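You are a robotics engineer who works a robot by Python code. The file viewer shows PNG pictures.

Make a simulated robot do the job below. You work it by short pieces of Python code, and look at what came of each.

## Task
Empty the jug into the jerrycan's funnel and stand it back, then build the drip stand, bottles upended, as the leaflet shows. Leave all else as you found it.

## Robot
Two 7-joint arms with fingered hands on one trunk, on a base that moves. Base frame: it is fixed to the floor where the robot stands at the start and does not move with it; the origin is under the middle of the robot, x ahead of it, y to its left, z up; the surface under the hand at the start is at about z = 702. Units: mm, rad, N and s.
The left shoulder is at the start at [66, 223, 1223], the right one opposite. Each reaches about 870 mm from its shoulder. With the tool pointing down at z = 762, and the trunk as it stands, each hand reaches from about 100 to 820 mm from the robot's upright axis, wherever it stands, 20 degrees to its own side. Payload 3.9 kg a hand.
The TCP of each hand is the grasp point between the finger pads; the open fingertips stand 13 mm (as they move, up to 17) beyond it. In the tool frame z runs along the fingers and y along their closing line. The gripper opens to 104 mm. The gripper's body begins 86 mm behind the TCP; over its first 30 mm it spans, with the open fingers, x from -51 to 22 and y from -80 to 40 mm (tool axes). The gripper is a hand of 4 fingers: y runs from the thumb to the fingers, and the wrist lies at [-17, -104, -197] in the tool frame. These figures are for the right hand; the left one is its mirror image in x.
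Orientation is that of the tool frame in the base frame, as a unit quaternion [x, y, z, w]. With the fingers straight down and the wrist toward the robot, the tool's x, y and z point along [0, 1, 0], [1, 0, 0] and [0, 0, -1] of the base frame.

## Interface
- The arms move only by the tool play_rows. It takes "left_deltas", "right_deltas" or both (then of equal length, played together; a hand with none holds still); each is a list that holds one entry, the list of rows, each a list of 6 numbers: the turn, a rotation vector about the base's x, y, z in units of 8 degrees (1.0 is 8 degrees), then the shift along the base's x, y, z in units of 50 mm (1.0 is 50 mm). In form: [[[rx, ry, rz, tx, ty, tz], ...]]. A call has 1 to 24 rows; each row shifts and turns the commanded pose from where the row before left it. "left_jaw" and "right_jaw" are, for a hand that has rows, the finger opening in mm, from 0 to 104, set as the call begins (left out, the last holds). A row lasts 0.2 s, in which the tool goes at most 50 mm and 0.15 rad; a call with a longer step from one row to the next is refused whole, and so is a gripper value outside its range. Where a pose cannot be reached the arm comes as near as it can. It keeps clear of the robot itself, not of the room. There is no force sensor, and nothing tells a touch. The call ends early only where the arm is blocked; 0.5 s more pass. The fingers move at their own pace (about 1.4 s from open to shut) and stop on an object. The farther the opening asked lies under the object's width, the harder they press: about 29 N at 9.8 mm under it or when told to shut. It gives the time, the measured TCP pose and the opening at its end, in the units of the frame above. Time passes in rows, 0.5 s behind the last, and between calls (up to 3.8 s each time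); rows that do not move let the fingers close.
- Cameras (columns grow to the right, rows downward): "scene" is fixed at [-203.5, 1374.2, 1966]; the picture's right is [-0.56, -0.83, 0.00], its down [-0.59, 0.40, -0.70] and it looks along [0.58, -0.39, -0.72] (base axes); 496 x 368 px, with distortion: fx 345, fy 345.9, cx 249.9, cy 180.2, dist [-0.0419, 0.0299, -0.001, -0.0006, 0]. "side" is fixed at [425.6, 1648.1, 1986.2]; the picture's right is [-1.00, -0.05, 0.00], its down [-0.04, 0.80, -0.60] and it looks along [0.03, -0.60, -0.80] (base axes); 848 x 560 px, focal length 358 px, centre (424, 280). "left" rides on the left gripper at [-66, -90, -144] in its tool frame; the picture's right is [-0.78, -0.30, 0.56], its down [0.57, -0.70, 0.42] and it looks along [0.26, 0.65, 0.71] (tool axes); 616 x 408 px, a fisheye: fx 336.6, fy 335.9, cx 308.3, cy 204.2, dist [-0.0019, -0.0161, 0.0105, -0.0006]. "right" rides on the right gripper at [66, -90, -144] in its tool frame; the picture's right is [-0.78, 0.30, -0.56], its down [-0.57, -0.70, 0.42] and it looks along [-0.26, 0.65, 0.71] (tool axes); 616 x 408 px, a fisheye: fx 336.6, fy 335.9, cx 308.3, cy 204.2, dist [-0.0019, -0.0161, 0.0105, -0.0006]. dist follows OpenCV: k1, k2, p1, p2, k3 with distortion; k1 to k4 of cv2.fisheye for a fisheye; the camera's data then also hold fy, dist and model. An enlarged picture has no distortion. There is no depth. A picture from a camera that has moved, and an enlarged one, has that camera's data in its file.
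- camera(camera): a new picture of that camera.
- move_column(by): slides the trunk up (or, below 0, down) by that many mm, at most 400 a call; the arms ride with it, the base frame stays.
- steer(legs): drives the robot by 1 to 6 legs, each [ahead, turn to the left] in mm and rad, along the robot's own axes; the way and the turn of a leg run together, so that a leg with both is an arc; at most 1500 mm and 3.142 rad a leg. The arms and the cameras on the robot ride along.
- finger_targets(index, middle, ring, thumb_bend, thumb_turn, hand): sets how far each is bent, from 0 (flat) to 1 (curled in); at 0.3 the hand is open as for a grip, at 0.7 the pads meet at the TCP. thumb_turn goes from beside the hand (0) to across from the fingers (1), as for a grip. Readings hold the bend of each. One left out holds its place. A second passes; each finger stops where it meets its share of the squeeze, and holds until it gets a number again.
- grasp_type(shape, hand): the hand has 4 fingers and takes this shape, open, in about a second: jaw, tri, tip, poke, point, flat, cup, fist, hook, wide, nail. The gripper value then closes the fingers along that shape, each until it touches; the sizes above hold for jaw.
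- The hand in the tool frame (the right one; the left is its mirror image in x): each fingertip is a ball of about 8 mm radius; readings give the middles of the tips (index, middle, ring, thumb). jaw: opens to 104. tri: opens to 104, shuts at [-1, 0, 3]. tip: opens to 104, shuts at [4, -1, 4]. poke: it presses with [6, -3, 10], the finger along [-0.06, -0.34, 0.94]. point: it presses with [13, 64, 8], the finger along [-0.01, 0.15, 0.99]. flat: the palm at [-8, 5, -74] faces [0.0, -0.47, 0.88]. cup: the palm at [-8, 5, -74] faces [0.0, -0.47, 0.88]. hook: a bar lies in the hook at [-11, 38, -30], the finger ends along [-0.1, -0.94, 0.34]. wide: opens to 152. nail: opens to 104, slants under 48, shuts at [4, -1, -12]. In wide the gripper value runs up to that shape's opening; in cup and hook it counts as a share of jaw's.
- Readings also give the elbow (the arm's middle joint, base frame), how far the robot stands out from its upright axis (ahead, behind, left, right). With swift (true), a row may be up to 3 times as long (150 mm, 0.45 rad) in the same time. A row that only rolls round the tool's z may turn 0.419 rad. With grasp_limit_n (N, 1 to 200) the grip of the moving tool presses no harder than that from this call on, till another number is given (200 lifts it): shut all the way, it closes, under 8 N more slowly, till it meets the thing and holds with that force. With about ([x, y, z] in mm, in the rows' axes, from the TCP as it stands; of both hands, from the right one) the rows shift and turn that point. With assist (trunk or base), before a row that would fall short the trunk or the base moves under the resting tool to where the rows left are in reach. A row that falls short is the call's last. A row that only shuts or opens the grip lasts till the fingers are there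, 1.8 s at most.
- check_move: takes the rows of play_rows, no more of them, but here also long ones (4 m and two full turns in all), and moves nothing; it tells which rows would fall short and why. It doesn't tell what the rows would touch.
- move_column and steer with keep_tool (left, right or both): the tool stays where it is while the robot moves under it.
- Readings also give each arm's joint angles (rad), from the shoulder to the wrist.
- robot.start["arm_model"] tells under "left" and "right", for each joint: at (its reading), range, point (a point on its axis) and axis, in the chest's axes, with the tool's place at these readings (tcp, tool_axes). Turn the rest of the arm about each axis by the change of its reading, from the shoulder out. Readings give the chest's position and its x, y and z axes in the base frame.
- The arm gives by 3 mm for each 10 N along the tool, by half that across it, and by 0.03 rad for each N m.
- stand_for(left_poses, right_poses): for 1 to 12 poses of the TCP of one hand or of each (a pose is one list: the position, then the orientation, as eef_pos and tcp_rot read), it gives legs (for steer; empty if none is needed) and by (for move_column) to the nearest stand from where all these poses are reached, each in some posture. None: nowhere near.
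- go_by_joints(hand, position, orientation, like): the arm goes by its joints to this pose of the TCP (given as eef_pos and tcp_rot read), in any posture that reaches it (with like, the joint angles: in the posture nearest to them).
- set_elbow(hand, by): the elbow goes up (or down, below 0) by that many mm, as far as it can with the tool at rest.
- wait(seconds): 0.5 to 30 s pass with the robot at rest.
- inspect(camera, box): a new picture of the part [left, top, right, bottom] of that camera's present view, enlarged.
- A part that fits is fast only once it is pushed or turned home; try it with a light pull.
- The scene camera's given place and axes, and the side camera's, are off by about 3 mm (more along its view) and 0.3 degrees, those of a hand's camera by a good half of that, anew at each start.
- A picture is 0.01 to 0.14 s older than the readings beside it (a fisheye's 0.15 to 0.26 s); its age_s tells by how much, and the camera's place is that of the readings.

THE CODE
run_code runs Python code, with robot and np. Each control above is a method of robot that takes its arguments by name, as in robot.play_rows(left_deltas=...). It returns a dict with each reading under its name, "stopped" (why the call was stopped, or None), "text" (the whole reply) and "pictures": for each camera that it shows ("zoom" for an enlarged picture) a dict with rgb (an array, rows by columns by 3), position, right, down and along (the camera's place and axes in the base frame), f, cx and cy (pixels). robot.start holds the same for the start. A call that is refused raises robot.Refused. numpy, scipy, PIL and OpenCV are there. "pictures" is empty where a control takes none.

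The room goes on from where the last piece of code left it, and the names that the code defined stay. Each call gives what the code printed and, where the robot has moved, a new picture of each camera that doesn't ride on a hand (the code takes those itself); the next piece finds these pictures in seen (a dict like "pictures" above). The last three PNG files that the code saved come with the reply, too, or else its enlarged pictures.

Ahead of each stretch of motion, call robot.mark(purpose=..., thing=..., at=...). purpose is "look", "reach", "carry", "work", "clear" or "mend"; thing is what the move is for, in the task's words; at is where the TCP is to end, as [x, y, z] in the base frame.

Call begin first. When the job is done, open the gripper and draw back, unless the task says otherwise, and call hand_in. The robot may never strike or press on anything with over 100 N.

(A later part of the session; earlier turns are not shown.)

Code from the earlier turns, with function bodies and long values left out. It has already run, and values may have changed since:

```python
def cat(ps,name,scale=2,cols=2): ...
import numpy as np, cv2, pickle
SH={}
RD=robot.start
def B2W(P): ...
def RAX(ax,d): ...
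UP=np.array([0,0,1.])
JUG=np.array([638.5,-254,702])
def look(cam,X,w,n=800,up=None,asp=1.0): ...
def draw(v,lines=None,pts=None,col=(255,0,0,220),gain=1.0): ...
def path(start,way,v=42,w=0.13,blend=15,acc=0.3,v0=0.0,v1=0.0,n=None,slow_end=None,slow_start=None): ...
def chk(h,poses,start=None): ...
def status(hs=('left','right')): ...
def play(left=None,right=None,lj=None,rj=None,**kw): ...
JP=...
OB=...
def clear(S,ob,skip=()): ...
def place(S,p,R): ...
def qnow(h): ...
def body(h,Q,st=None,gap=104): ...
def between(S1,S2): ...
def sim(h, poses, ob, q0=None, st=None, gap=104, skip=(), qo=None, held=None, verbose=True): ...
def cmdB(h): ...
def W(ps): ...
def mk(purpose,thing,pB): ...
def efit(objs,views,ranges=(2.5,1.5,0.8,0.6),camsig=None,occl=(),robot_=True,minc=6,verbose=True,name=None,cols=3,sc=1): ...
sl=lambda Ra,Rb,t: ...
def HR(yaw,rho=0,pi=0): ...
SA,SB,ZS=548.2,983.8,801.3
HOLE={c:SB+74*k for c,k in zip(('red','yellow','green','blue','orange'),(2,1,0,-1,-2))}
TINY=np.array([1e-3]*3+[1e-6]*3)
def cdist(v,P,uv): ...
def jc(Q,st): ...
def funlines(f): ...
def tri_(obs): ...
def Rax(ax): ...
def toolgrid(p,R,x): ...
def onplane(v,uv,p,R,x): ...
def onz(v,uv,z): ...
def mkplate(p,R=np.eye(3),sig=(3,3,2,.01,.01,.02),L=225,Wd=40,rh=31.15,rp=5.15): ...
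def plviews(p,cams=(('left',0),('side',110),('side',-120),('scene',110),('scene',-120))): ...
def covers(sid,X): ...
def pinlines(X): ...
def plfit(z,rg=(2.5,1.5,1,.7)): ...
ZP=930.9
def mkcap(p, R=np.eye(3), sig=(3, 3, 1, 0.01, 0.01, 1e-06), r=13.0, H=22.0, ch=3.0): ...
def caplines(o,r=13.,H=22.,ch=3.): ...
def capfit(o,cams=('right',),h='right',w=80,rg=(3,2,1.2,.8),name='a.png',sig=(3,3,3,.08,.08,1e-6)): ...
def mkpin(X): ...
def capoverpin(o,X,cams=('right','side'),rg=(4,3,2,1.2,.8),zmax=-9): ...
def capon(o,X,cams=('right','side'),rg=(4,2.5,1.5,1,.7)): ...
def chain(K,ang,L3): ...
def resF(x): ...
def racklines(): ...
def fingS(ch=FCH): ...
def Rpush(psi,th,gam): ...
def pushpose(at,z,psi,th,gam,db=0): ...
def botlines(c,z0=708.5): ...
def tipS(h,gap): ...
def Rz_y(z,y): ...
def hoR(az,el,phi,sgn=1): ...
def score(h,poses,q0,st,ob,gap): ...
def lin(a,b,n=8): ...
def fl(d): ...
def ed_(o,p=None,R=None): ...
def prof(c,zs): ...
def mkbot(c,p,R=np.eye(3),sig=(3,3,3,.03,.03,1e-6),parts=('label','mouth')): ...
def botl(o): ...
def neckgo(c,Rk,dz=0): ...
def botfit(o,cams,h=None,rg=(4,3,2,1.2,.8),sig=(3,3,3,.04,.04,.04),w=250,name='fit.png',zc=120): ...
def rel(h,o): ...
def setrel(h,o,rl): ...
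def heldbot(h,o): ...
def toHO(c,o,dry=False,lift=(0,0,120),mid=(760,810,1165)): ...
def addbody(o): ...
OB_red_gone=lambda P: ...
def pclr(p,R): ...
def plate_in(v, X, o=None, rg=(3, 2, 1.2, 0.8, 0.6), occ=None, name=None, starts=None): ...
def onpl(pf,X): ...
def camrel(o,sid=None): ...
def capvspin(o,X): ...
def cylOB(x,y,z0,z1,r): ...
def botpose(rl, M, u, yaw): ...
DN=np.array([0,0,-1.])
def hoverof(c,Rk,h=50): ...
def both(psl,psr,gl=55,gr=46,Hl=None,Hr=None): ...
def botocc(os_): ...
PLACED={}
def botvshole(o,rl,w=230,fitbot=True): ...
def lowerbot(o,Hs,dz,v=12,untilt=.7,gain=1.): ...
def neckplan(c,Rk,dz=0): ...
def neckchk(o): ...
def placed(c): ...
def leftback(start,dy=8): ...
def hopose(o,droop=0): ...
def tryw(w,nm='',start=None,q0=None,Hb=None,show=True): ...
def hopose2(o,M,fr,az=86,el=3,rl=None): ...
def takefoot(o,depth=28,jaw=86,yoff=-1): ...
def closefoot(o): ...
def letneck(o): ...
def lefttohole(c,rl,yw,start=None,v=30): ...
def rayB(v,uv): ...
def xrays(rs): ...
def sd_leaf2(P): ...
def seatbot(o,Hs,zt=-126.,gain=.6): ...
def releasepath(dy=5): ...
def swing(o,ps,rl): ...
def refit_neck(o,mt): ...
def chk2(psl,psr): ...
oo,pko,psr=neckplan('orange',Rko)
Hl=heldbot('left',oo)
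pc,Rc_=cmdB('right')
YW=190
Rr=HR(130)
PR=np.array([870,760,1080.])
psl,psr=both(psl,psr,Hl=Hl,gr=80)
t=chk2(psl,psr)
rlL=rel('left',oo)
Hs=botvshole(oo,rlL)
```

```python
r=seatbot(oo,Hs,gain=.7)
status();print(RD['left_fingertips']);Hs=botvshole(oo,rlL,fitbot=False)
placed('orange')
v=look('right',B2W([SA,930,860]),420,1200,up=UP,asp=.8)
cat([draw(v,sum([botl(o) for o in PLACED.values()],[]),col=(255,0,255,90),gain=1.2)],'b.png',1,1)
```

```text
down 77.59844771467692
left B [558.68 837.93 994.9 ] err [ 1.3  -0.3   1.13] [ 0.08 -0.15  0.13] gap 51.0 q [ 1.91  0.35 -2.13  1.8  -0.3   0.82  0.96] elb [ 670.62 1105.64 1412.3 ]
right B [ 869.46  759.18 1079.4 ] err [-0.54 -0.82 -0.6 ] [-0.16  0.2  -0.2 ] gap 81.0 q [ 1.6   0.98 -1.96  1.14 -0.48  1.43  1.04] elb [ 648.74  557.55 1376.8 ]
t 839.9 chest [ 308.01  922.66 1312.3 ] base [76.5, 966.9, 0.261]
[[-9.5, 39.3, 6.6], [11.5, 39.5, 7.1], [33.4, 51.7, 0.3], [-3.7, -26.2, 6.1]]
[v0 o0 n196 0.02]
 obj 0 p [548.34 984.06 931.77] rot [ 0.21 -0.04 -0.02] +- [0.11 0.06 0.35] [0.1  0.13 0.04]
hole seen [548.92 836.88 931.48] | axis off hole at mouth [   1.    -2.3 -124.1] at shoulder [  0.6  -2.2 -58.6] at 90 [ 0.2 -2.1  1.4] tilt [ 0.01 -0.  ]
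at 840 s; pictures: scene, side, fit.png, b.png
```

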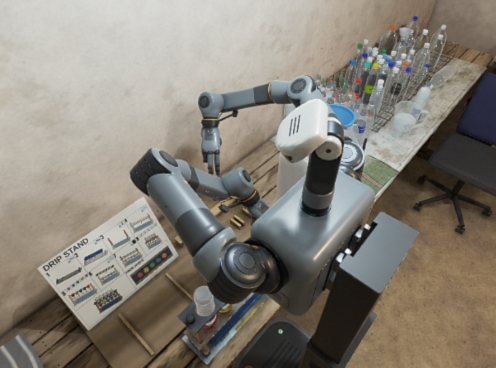

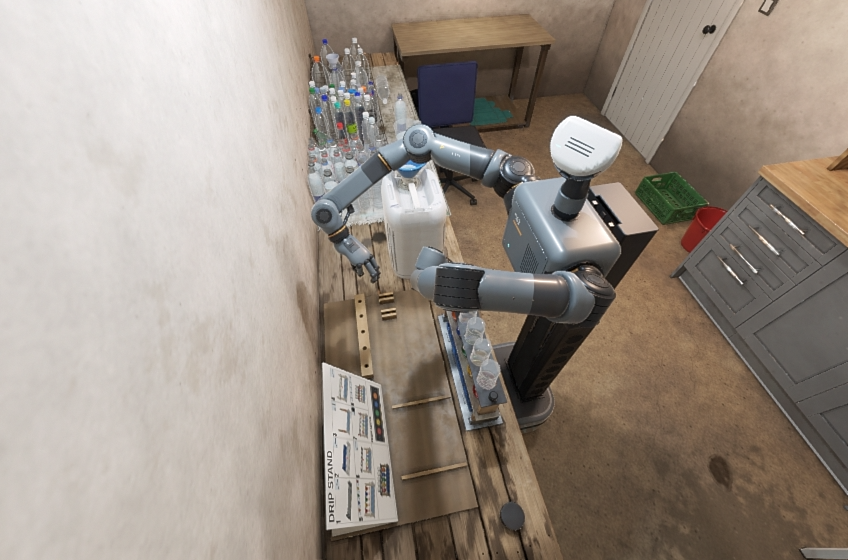

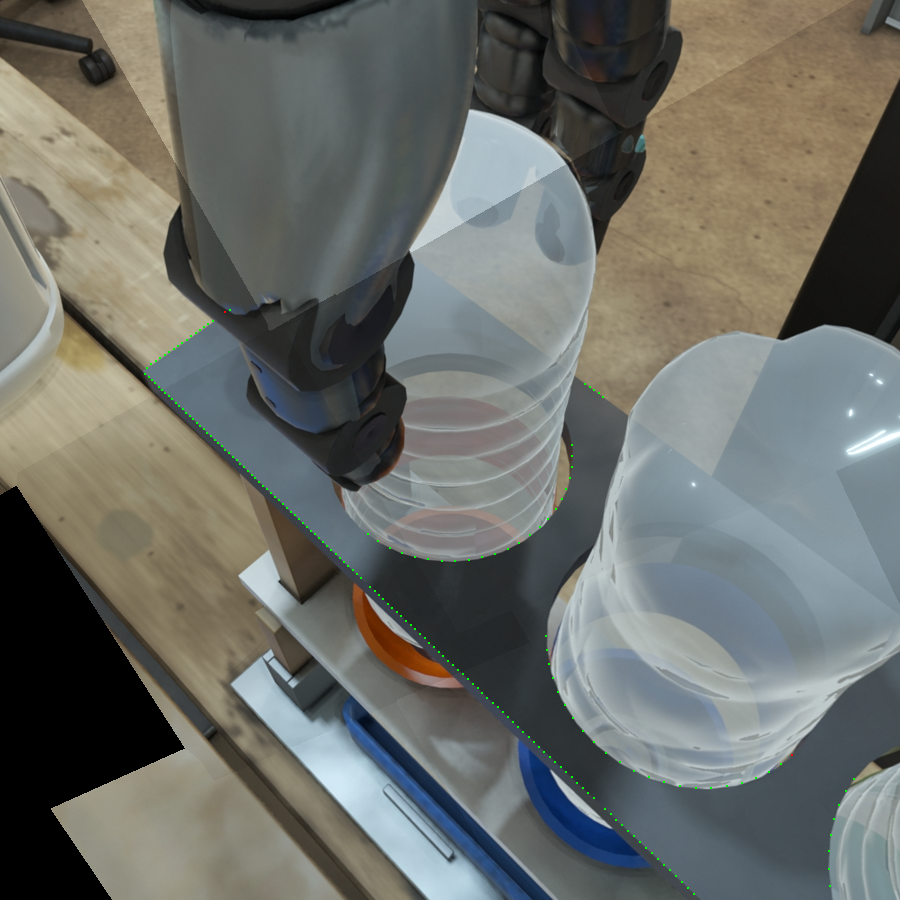

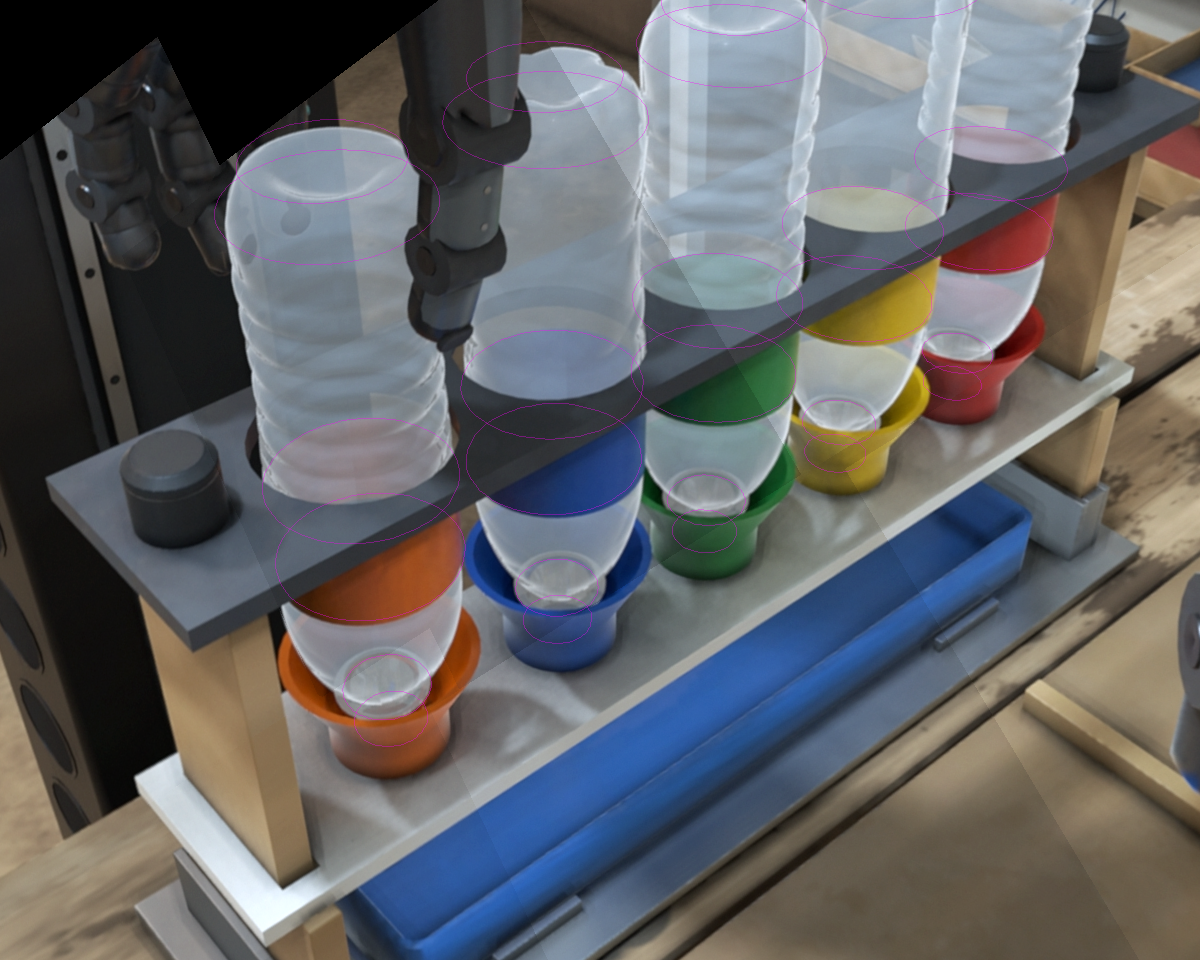

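```python
pc,Rc_=cmdB('left');e_=Rc_[:,1]*[5,5,0];PL=np.array([740,1130,1130.]);RL=HR(195)
w=[(pc+e_+[0,0,8],Rc_),(pc+e_+[0,0,80],Rc_),(np.array([670,930,1115.]),sl(Rc_,RL,.4)),(PL,RL)]
psl=[(pc,Rc_)]*5+path((pc,Rc_),w,v=34,blend=16,slow_start=(30,10))
Q=sim('left',psl,OB,gap=96,skip=('p_orange',));S=body('left',Q,gap=96)[0];print((OB['p_orange'](S[...,:3])-S[...,3]).min(1).round())
t=chk('left',W(psl));print(t[:30])
if 'fall short' not in t and between(S,body('right',qnow('right'),gap=80)[0][0]).min()>40:
    mk('clear','orange bottle',PL)
    r=play(left=W(psl),lj=96);status();print(RD['left_fingertips'])
    v=look('right',B2W([SA,960,860]),520,1100,up=UP,asp=.8);v2=look('left',B2W([SA,990,860]),560,1100,up=UP,asp=.8)
    cat([draw(v,None,gain=1.2)],'a.png',1,1);cat([draw(v2,None,gain=1.2)],'b.png',1,1)
```

```text
left n=23 err 0.0 margin 0.18(q3@22) arm 145 p_orange@0 hand 39 p_blue@1 other 105 self 58 qend [ 2.08  1.12 -2.39  1.66 -0.53  1.5   0.58]
[  9.   9.   9.   9.   9.  11.  12.  14.  16.  28.  46.  56.  65.  80. 100. 120. 143. 169. 197. 227. 250. 265. 270.]
every row is in reach
left fin
left B [ 740.24 1129.56 1127.8 ] err [ 0.24 -0.44 -2.2 ] [-0.4  -0.08 -0.13] gap 92.0 q [ 1.93  1.19 -2.18  1.64 -0.65  1.56  0.66] elb [ 584.85 1323.65 1453.8 ]
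right B [ 869.76  759.11 1079.2 ] err [-0.24 -0.89 -0.8 ] [-0.19  0.31 -0.2 ] gap 81.0 q [ 1.6   0.98 -1.96  1.15 -0.48  1.43  1.04] elb [ 648.21  557.06 1377.8 ]
t 845.8 chest [ 307.55  922.05 1310.2 ] base [76.5, 966.9, 0.261]
[[-11.8, 55.7, 4.3], [11.5, 56.1, 4.0], [34.1, 56.3, 2.1], [0.0, -55.8, 1.9]]
at 846 s; pictures: scene, side, a.png, b.png
```

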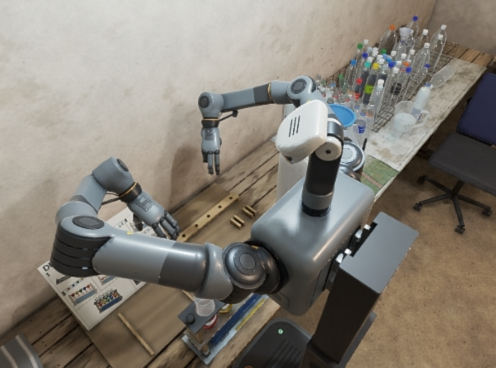

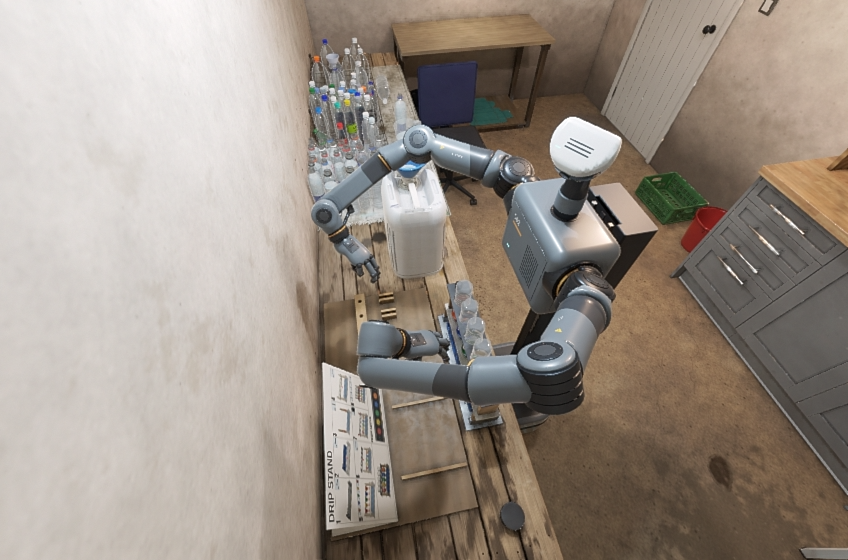

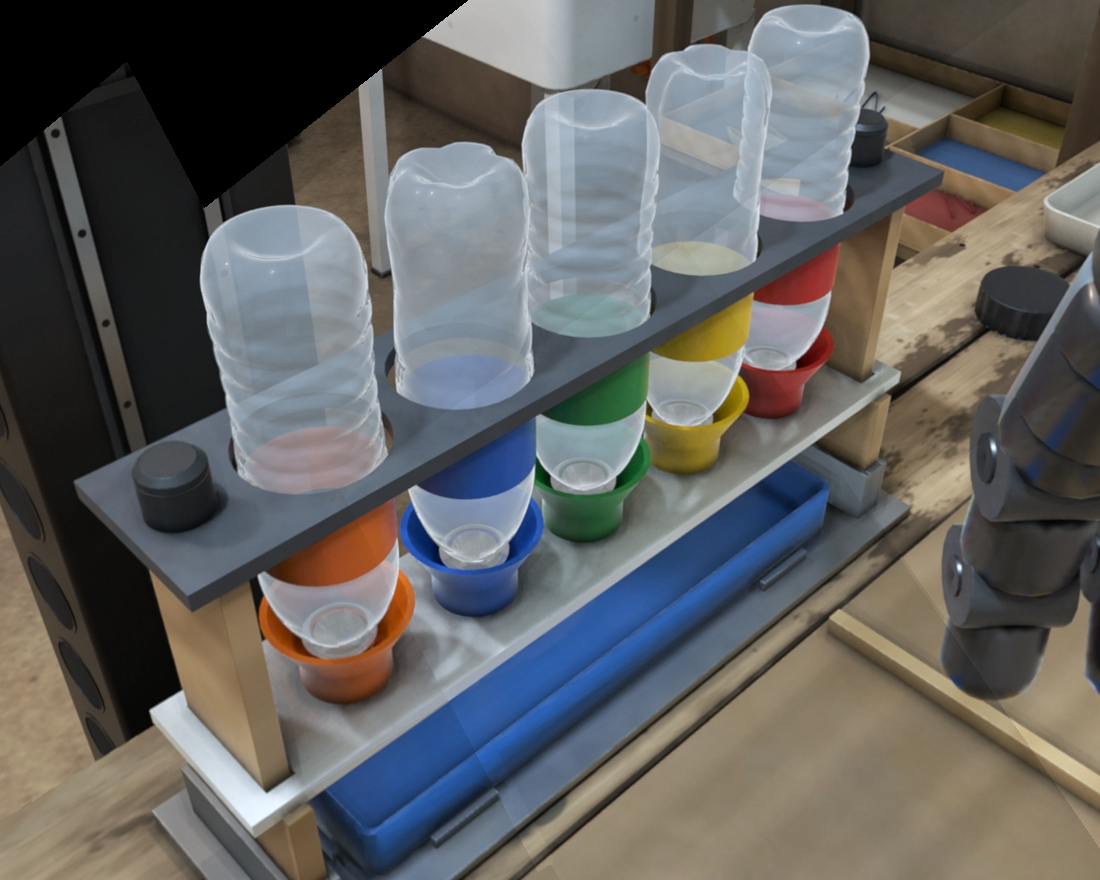

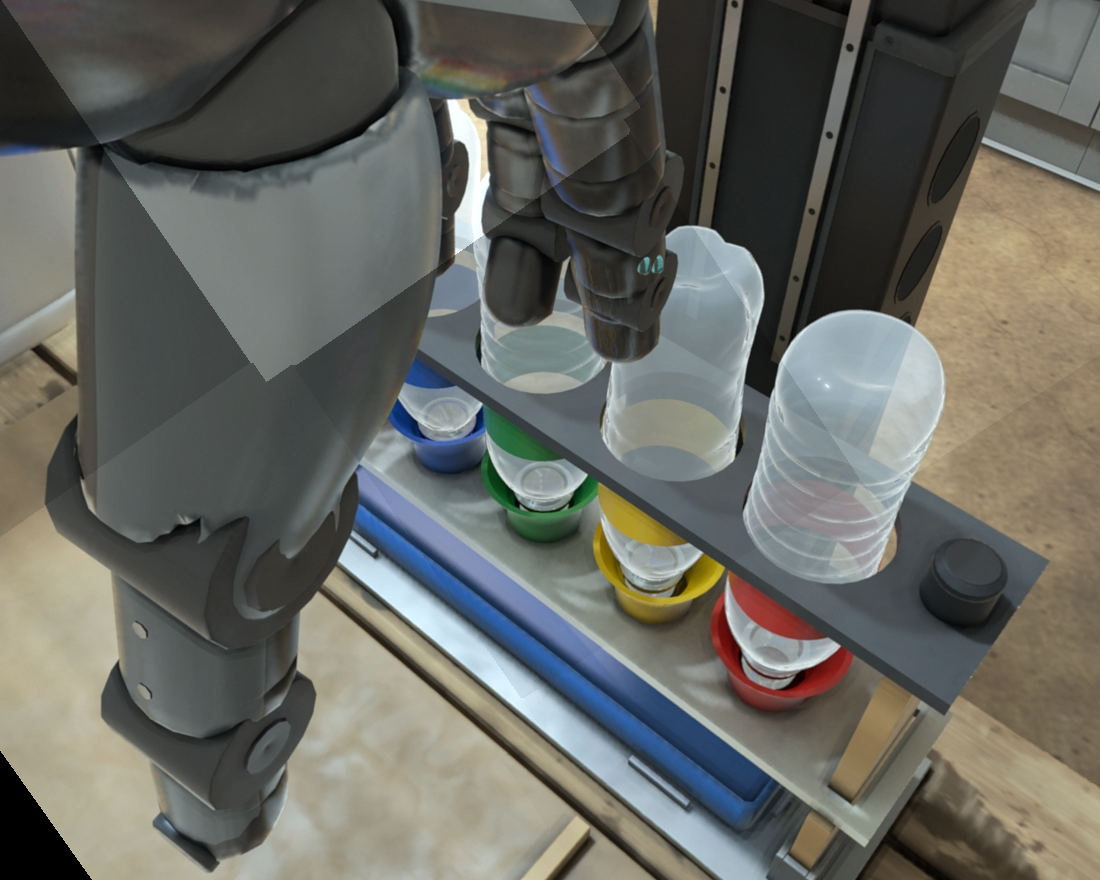

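```python
import io,contextlib
v=look('right',B2W([SA,960,860]),520,1400,up=UP,asp=.8);pf=plate_in(v,None,None,occ=botocc(list(PLACED.values())))
for c in PLACED:
    o=mkbot(c,onpl(pf,np.array([SA,HOLE[c],1020.])),RAX([1,0,0],180),sig=(1.5,1.5,3,.02,.02,1e-6),parts=('label','z0'))
    vv=look('right',B2W(o.p+o.R[:,2]*135),120,700,up=UP)
    with contextlib.redirect_stdout(io.StringIO()): efit([o],[vv],ranges=(3,2,1.2,.8),camsig=TINY,minc=5)
    print(c,'mouth under plate top',((o.p+o.R[:,2]*215.5)-onpl(pf,np.array([SA,HOLE[c],ZP]))).round(1),'tilt',np.degrees(np.arccos(-o.R[2,2])).round(1))
s0=robot.start['pictures'];n1=robot.camera(camera='side')['pictures']['side']['rgb'];n2=robot.camera(camera='scene')['pictures']['scene']['rgb']
cat([s0['side']['rgb'],n1],'a.png',1.1,2);cat([s0['scene']['rgb'],n2],'b.png',1.9,2)
print([ (k,SH[k]['cam']) for k in list(SH)[:8]])
```

```text
[v0 o0 n512 0.01]
 obj 0 p [549.96 981.12 930.23] rot [-0.1   0.12 -0.04] +- [0.17 0.11 0.15] [0.03 0.06 0.03]
red mouth under plate top [  -2.8   -0.4 -126.8] tilt 0.5
yellow mouth under plate top [  -0.9   -0.4 -126.4] tilt 0.3
green mouth under plate top [  -0.8   -0.6 -126.2] tilt 0.2
blue mouth under plate top [   0.4    0.9 -125.7] tilt 0.0
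orange mouth under plate top [  -0.9   -1.7 -125.3] tilt 0.3
[('S0', 'scene'), ('D0', 'side'), ('L0', 'left'), ('R0', 'right'), ('left4', 'left'), ('right5', 'right'), ('left6', 'left'), ('right7', 'right')]
at 846 s; pictures: a.png, b.png
```

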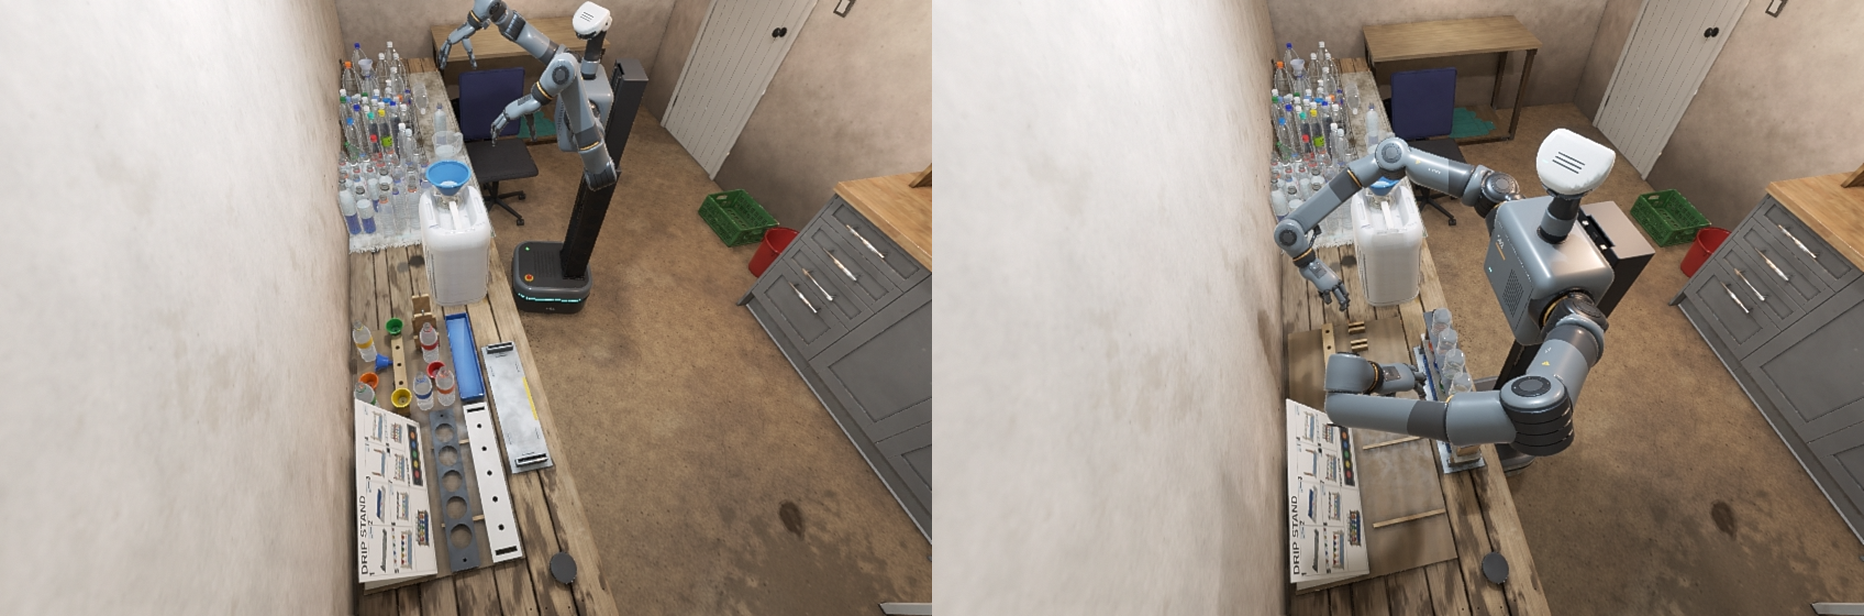

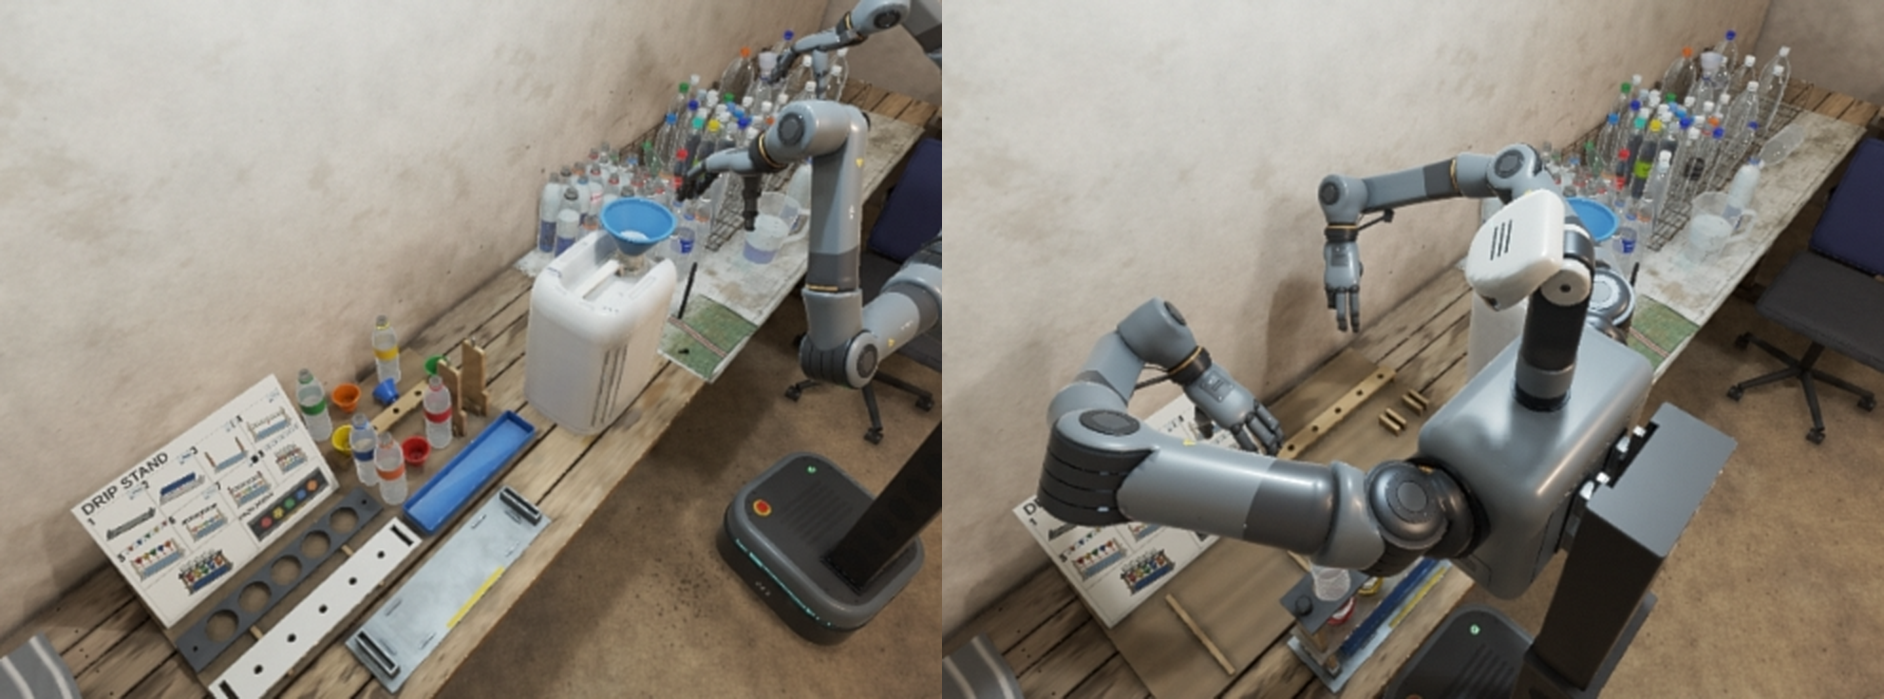

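```python
v=look('S0',B2W([950,1215,840]),520,1500,up=UP,asp=.8)
cat([draw(v,None,gain=1.15)],'a.png',1,1)
z1=robot.inspect(camera='scene',box=[375,85,435,150])['pictures']['zoom']['rgb']
cat([z1],'b.png',1,1)
```

```text
at 846 s; pictures: a.png, b.png
```

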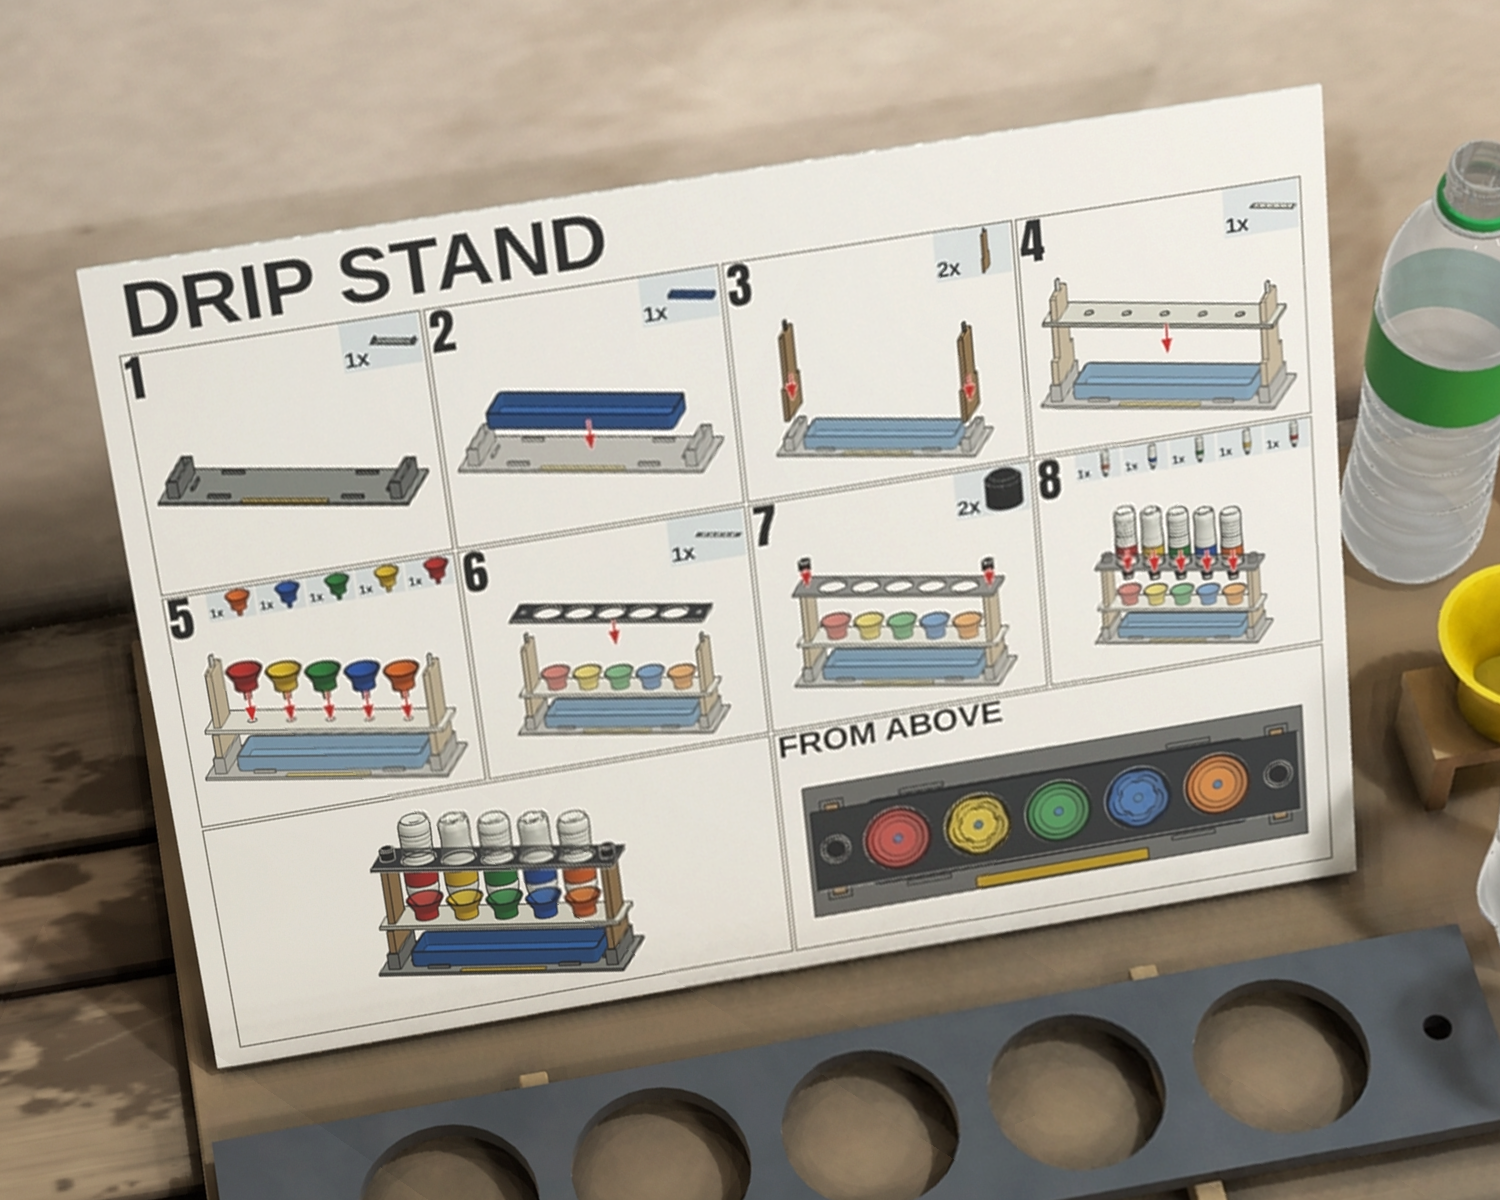

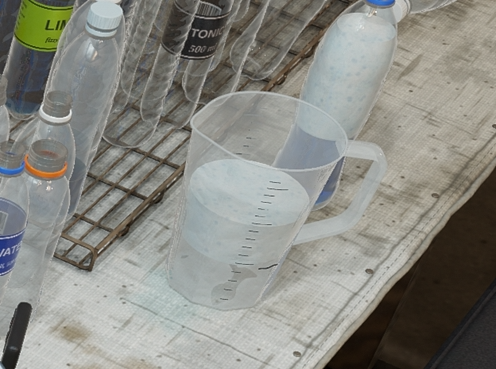

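```python
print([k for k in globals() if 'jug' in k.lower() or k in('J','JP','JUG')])
for k in SH:
    pass
ks=list(SH);print(len(ks));print([(k,len(SH[k]['pics'])) for k in ks[:70]])
z1=robot.inspect(camera='scene',box=[388,96,422,140])['pictures']['zoom']
o,d=rayB(z1,(z1['cx'],z1['cy']));X=o+d*((770-o[2])/d[2]);print(X)
va=look('S0',B2W(X),260,800,up=UP);vb=look('scene',B2W(X),260,800,up=UP)
cat([draw(va,None),draw(vb,None)],'a.png',1,2)
```

```text
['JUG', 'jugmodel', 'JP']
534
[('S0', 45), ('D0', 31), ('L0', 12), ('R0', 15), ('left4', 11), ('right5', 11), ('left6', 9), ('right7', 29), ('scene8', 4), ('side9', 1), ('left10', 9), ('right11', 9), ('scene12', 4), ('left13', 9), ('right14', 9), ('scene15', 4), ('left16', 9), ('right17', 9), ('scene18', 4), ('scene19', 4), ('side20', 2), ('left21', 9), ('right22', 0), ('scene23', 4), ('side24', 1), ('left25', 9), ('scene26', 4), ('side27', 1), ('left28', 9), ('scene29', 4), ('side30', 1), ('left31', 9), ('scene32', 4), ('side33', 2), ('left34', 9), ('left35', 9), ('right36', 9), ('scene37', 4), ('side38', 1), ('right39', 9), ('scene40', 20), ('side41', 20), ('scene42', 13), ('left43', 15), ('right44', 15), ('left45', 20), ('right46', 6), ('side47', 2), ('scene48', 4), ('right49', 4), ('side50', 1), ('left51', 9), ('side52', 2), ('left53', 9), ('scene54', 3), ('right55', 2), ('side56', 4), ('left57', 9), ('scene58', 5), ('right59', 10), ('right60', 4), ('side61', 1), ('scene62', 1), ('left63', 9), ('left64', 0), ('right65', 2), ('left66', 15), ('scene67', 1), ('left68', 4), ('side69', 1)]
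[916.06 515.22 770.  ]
at 846 s; pictures: a.png
```

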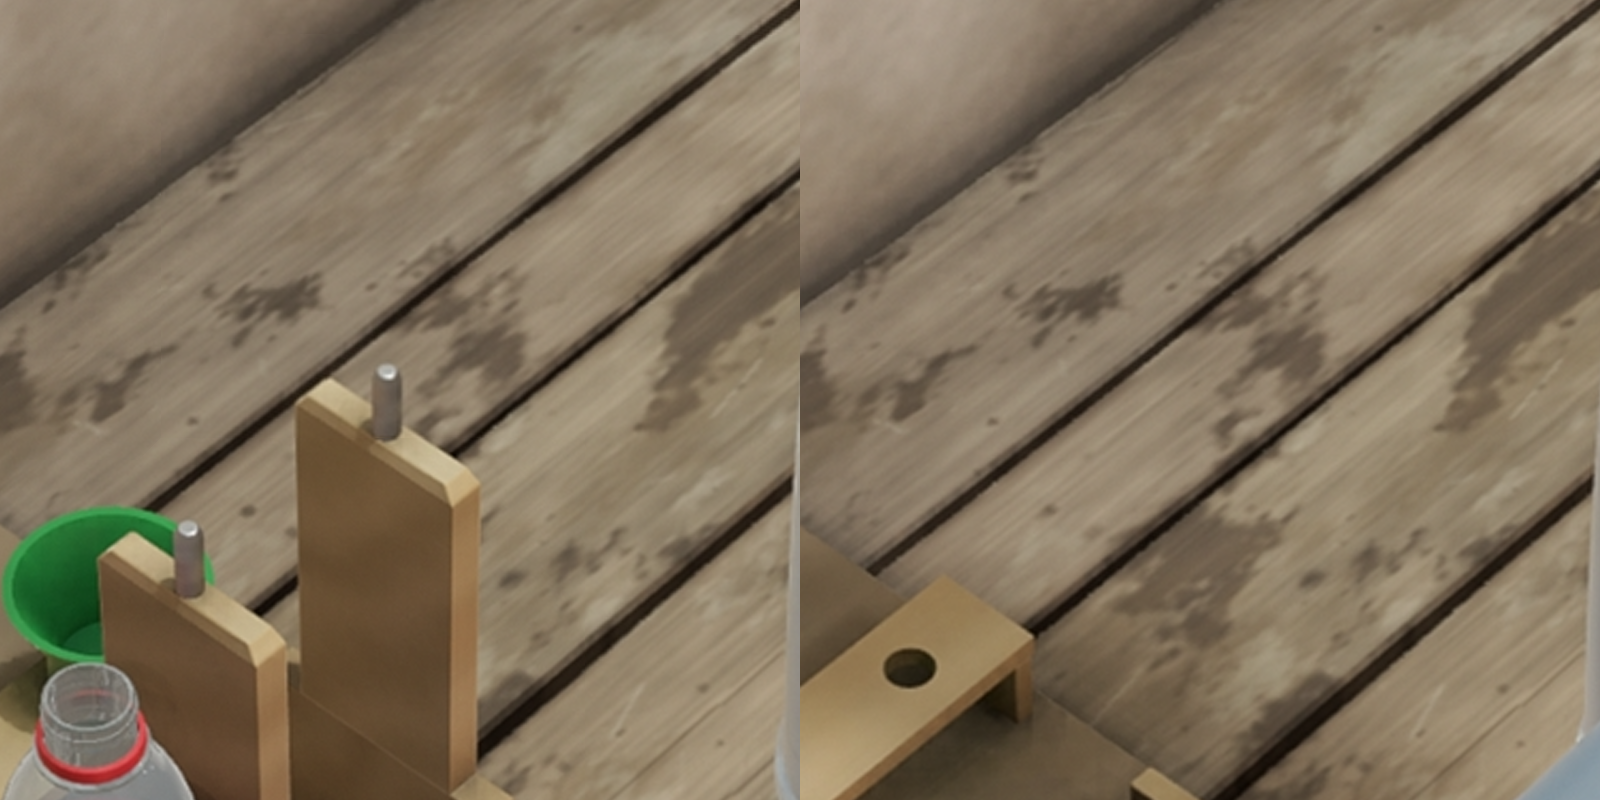

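```python
print(JUG,JP)
H_,W_=z1['rgb'].shape[:2];o,d=rayB(z1,(W_/2,H_/2));X=o+d*((770-o[2])/d[2]);print(X)
ims=[draw(look(k,B2W(X),260,640,up=UP),None) for k in ('S0','scene37','scene')]
cat(ims,'a.png',1,3)
```

```text
[ 638.5 -254.   702. ] [[-91.6   42.44 -53.  ]
 [-91.54  26.77 -61.07]
 [-91.46   9.55 -64.81]
 [-91.36  -8.05 -63.97]
 [-91.24 -24.83 -58.6 ]
 [-91.12 -39.65 -49.07]
 [-91.   -51.5  -36.03]
 [-90.88 -59.57 -20.37]
 [-90.79 -63.31  -3.15]
 [-90.72 -62.47  14.45]
 [-90.68 -57.1   31.23]
 [-90.67 -47.57  46.06]
 [-90.69 -34.53  57.91]
 [-90.74 -18.87  65.98]
 [-90.82  -1.65  69.72]
 [-90.93  15.95  68.88]
 [-91.04  32.74  63.51]
 [-91.17  47.56  53.98]
 [-91.29  59.41  40.94]
 [-91.4   67.48  25.27]
 [-91.5   71.22   8.05]
 [-91.57  70.38  -9.55]
 [-91.61  65.01 -26.33]
 [-91.62  55.48 -41.15]
 [-91.6   42.44 -53.  ]
 [-70.92  41.49 -51.56]
 [-70.87  26.26 -59.41]
 [-70.79   9.51 -63.05]
 [-70.69  -7.6  -62.23]
 [-70.57 -23.92 -57.01]
 [-70.45 -38.33 -47.74]
 [-70.34 -49.86 -35.06]
 [-70.23 -57.71 -19.83]
 [-70.13 -61.34  -3.08]
 [-70.06 -60.52  14.03]
 [-70.02 -55.3   30.35]
 [-70.01 -46.04  44.77]
 [-70.04 -33.35  56.29]
 [-70.09 -18.12  64.14]
 [-70.17  -1.38  67.78]
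 [-70.27  15.74  66.96]
 [-70.38  32.06  61.74]
 [-70.5   46.47  52.47]
 [-70.62  57.99  39.79]
 [-70.73  65.84  24.56]
 [-70.82  69.48   7.81]
 [-70.89  68.66  -9.3 ]
 [-70.93  63.44 -25.62]
 [-70.94  54.17 -40.04]
 [-70.92  41.49 -51.56]
 [-50.24  40.55 -50.12]
 [-50.19  25.75 -57.75]
 [-50.11   9.48 -61.28]
 [-50.02  -7.15 -60.49]
 [-49.91 -23.01 -55.42]
 [-49.79 -37.02 -46.41]
 [-49.67 -48.21 -34.09]
 [-49.57 -55.84 -19.29]
 [-49.48 -59.37  -3.02]
 [-49.41 -58.58  13.61]
 [-49.37 -53.5   29.47]
 [-49.36 -44.5   43.48]
 [-49.38 -32.18  54.67]
 [-49.43 -17.38  62.3 ]
 [-49.51  -1.11  65.83]
 [-49.61  15.52  65.04]
 [-49.72  31.38  59.97]
 [-49.83  45.39  50.96]
 [-49.95  56.58  38.64]
 [-50.06  64.21  23.84]
 [-50.15  67.74   7.57]
 [-50.21  66.95  -9.06]
 [-50.25  61.87 -24.92]
 [-50.26  52.87 -38.92]
 [-50.24  40.55 -50.12]
 [-29.56  39.6  -48.68]
 [-29.51  25.23 -56.09]
 [-29.44   9.44 -59.52]
 [-29.34  -6.71 -58.75]
 [-29.24 -22.1  -53.82]
 [-29.12 -35.7  -45.08]
 [-29.01 -46.57 -33.12]
 [-28.91 -53.97 -18.75]
 [-28.82 -57.4   -2.95]
 [-28.76 -56.63  13.19]
 [-28.72 -51.71  28.59]
 [-28.71 -42.96  42.19]
 [-28.73 -31.    53.06]
 [-28.78 -16.63  60.46]
 [-28.85  -0.84  63.89]
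 [-28.95  15.31  63.12]
 [-29.05  30.7   58.2 ]
 [-29.17  44.3   49.45]
 [-29.28  55.17  37.49]
 [-29.38  62.57  23.12]
 [-29.47  66.01   7.33]
 [-29.53  65.23  -8.82]
 [-29.57  60.31 -24.22]
 [-29.58  51.57 -37.81]
 [-29.56  39.6  -48.68]
 [ -8.88  38.66 -47.24]
 [ -8.84  24.72 -54.42]
 [ -8.76   9.4  -57.75]
 [ -8.67  -6.26 -57.  ]
 [ -8.57 -21.19 -52.23]
 [ -8.46 -34.38 -43.75]
 [ -8.35 -44.93 -32.14]
 [ -8.25 -52.11 -18.21]
 [ -8.16 -55.44  -2.89]
 [ -8.1  -54.69  12.77]
 [ -8.06 -49.91  27.71]
 [ -8.05 -41.43  40.9 ]
 [ -8.07 -29.82  51.44]
 [ -8.12 -15.89  58.62]
 [ -8.19  -0.57  61.95]
 [ -8.29  15.09  61.2 ]
 [ -8.39  30.03  56.42]
 [ -8.5   43.22  47.94]
 [ -8.61  53.76  36.34]
 [ -8.71  60.94  22.4 ]
 [ -8.79  64.27   7.08]
 [ -8.86  63.52  -8.58]
 [ -8.89  58.74 -23.51]
 [ -8.9   50.26 -36.7 ]
 [ -8.88  38.66 -47.24]
 [ 11.8   37.71 -45.8 ]
 [ 11.84  24.21 -52.76]
 [ 11.91   9.36 -55.99]
 [ 12.    -5.81 -55.26]
 [ 12.1  -20.28 -50.63]
 [ 12.21 -33.06 -42.42]
 [ 12.31 -43.28 -31.17]
 [ 12.41 -50.24 -17.67]
 [ 12.49 -53.47  -2.82]
 [ 12.55 -52.74  12.36]
 [ 12.59 -48.11  26.83]
 [ 12.6  -39.89  39.61]
 [ 12.58 -28.65  49.82]
 [ 12.53 -15.14  56.78]
 [ 12.46  -0.3   60.01]
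 [ 12.37  14.88  59.28]
 [ 12.27  29.35  54.65]
 [ 12.17  42.13  46.44]
 [ 12.06  52.35  35.19]
 [ 11.96  59.31  21.69]
 [ 11.88  62.53   6.84]
 [ 11.82  61.8   -8.34]
 [ 11.79  57.18 -22.81]
 [ 11.78  48.96 -35.59]
 [ 11.8   37.71 -45.8 ]
 [ 32.47  36.77 -44.36]
 [ 32.52  23.7  -51.1 ]
 [ 32.59   9.32 -54.22]
 [ 32.67  -5.37 -53.52]
 [ 32.77 -19.38 -49.04]
 [ 32.87 -31.75 -41.09]
 [ 32.98 -41.64 -30.2 ]
 [ 33.07 -48.37 -17.13]
 [ 33.15 -51.5   -2.75]
 [ 33.21 -50.79  11.94]
 [ 33.24 -46.31  25.94]
 [ 33.25 -38.36  38.32]
 [ 33.23 -27.47  48.21]
 [ 33.19 -14.4   54.94]
 [ 33.12  -0.03  58.07]
 [ 33.04  14.67  57.36]
 [ 32.94  28.67  52.88]
 [ 32.83  41.04  44.93]
 [ 32.73  50.93  34.04]
 [ 32.64  57.67  20.97]
 [ 32.56  60.79   6.6 ]
 [ 32.5   60.09  -8.09]
 [ 32.46  55.61 -22.1 ]
 [ 32.46  47.65 -34.47]
 [ 32.47  36.77 -44.36]
 [ 53.15  35.83 -42.93]
 [ 53.2   23.18 -49.44]
 [ 53.26   9.28 -52.46]
 [ 53.34  -4.92 -51.78]
 [ 53.44 -18.47 -47.45]
 [ 53.54 -30.43 -39.75]
 [ 53.64 -39.99 -29.23]
 [ 53.73 -46.51 -16.59]
 [ 53.81 -49.53  -2.69]
 [ 53.86 -48.85  11.52]
 [ 53.9  -44.51  25.06]
 [ 53.9  -36.82  37.02]
 [ 53.89 -26.3   46.59]
 [ 53.84 -13.65  53.1 ]
 [ 53.78   0.25  56.12]
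 [ 53.7   14.45  55.44]
 [ 53.6   28.    51.11]
 [ 53.5   39.96  43.42]
 [ 53.4   49.52  32.89]
 [ 53.31  56.04  20.25]
 [ 53.23  59.06   6.35]
 [ 53.18  58.38  -7.85]
 [ 53.14  54.04 -21.4 ]
 [ 53.13  46.35 -33.36]
 [ 53.15  35.83 -42.93]
 [ 73.83  34.88 -41.49]
 [ 73.87  22.67 -47.78]
 [ 73.94   9.25 -50.69]
 [ 74.02  -4.47 -50.04]
 [ 74.11 -17.56 -45.85]
 [ 74.2  -29.11 -38.42]
 [ 74.3  -38.35 -28.26]
 [ 74.39 -44.64 -16.05]
 [ 74.46 -47.56  -2.62]
 [ 74.52 -46.9   11.1 ]
 [ 74.55 -42.71  24.18]
 [ 74.56 -35.29  35.73]
 [ 74.54 -25.12  44.97]
 [ 74.5  -12.91  51.26]
 [ 74.44   0.52  54.18]
 [ 74.36  14.24  53.52]
 [ 74.26  27.32  49.34]
 [ 74.17  38.87  41.91]
 [ 74.07  48.11  31.74]
 [ 73.98  54.4   19.53]
 [ 73.91  57.32   6.11]
 [ 73.85  56.66  -7.61]
 [ 73.82  52.48 -20.69]
 [ 73.81  45.05 -32.25]
 [ 73.83  34.88 -41.49]
 [ 94.51  33.94 -40.05]
 [ 94.55  22.16 -46.12]
 [ 94.61   9.21 -48.93]
 [ 94.69  -4.03 -48.3 ]
 [ 94.78 -16.65 -44.26]
 [ 94.87 -27.79 -37.09]
 [ 94.96 -36.7  -27.29]
 [ 95.05 -42.77 -15.51]
 [ 95.12 -45.59  -2.56]
 [ 95.17 -44.95  10.68]
 [ 95.2  -40.92  23.3 ]
 [ 95.21 -33.75  34.44]
 [ 95.19 -23.94  43.36]
 [ 95.15 -12.16  49.43]
 [ 95.09   0.79  52.24]
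 [ 95.02  14.02  51.61]
 [ 94.93  26.64  47.57]
 [ 94.83  37.79  40.4 ]
 [ 94.74  46.7   30.6 ]
 [ 94.66  52.77  18.82]
 [ 94.59  55.58   5.87]
 [ 94.53  54.95  -7.37]
 [ 94.5   50.91 -19.99]
 [ 94.49  43.74 -31.14]
 [ 94.51  33.94 -40.05]
 [-92.12  64.12 -47.22]
 [-77.11  62.47 -45.86]
 [-62.09  60.82 -44.49]
 [-47.08  59.17 -43.12]
 [-32.06  57.52 -41.75]
 [-17.04  55.86 -40.38]
 [ -2.03  54.21 -39.02]
 [ 12.99  52.56 -37.65]
 [ 28.    50.91 -36.28]
 [ 43.02  49.26 -34.91]
 [ 58.03  47.61 -33.54]
 [ 73.05  45.96 -32.18]]
[ 576.12 -483.75  770.  ]
at 846 s; pictures: a.png
```

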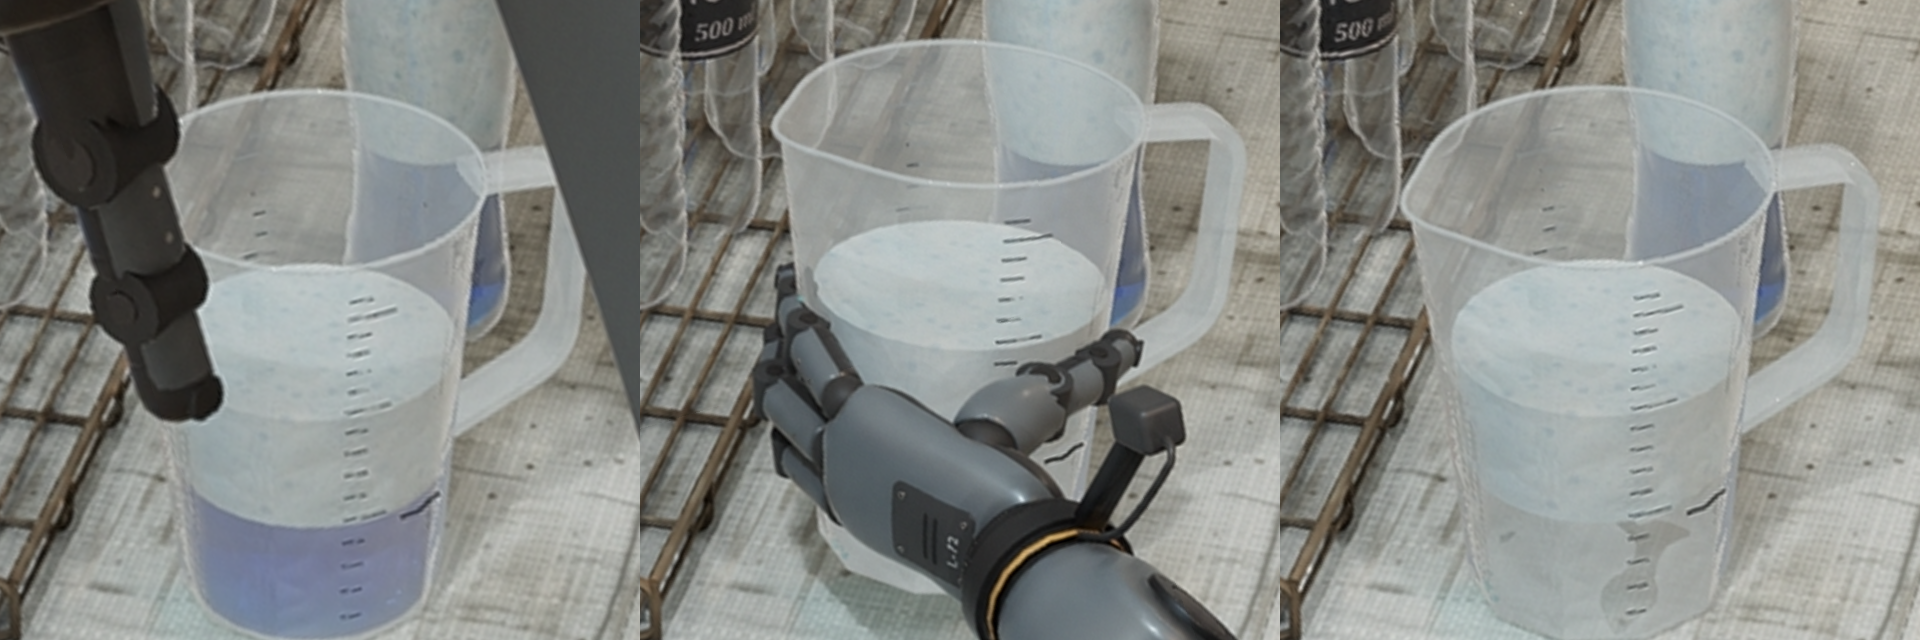

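```python
Xf=np.array([650,300,1230.])
ims=[draw(look(k,B2W(Xf),520,480,up=UP),None) for k in ('scene19','scene23','scene26','scene29','scene32','side24','side27','side30')]
cat(ims,'a.png',1,4)
```

```text
at 846 s; pictures: a.png
```

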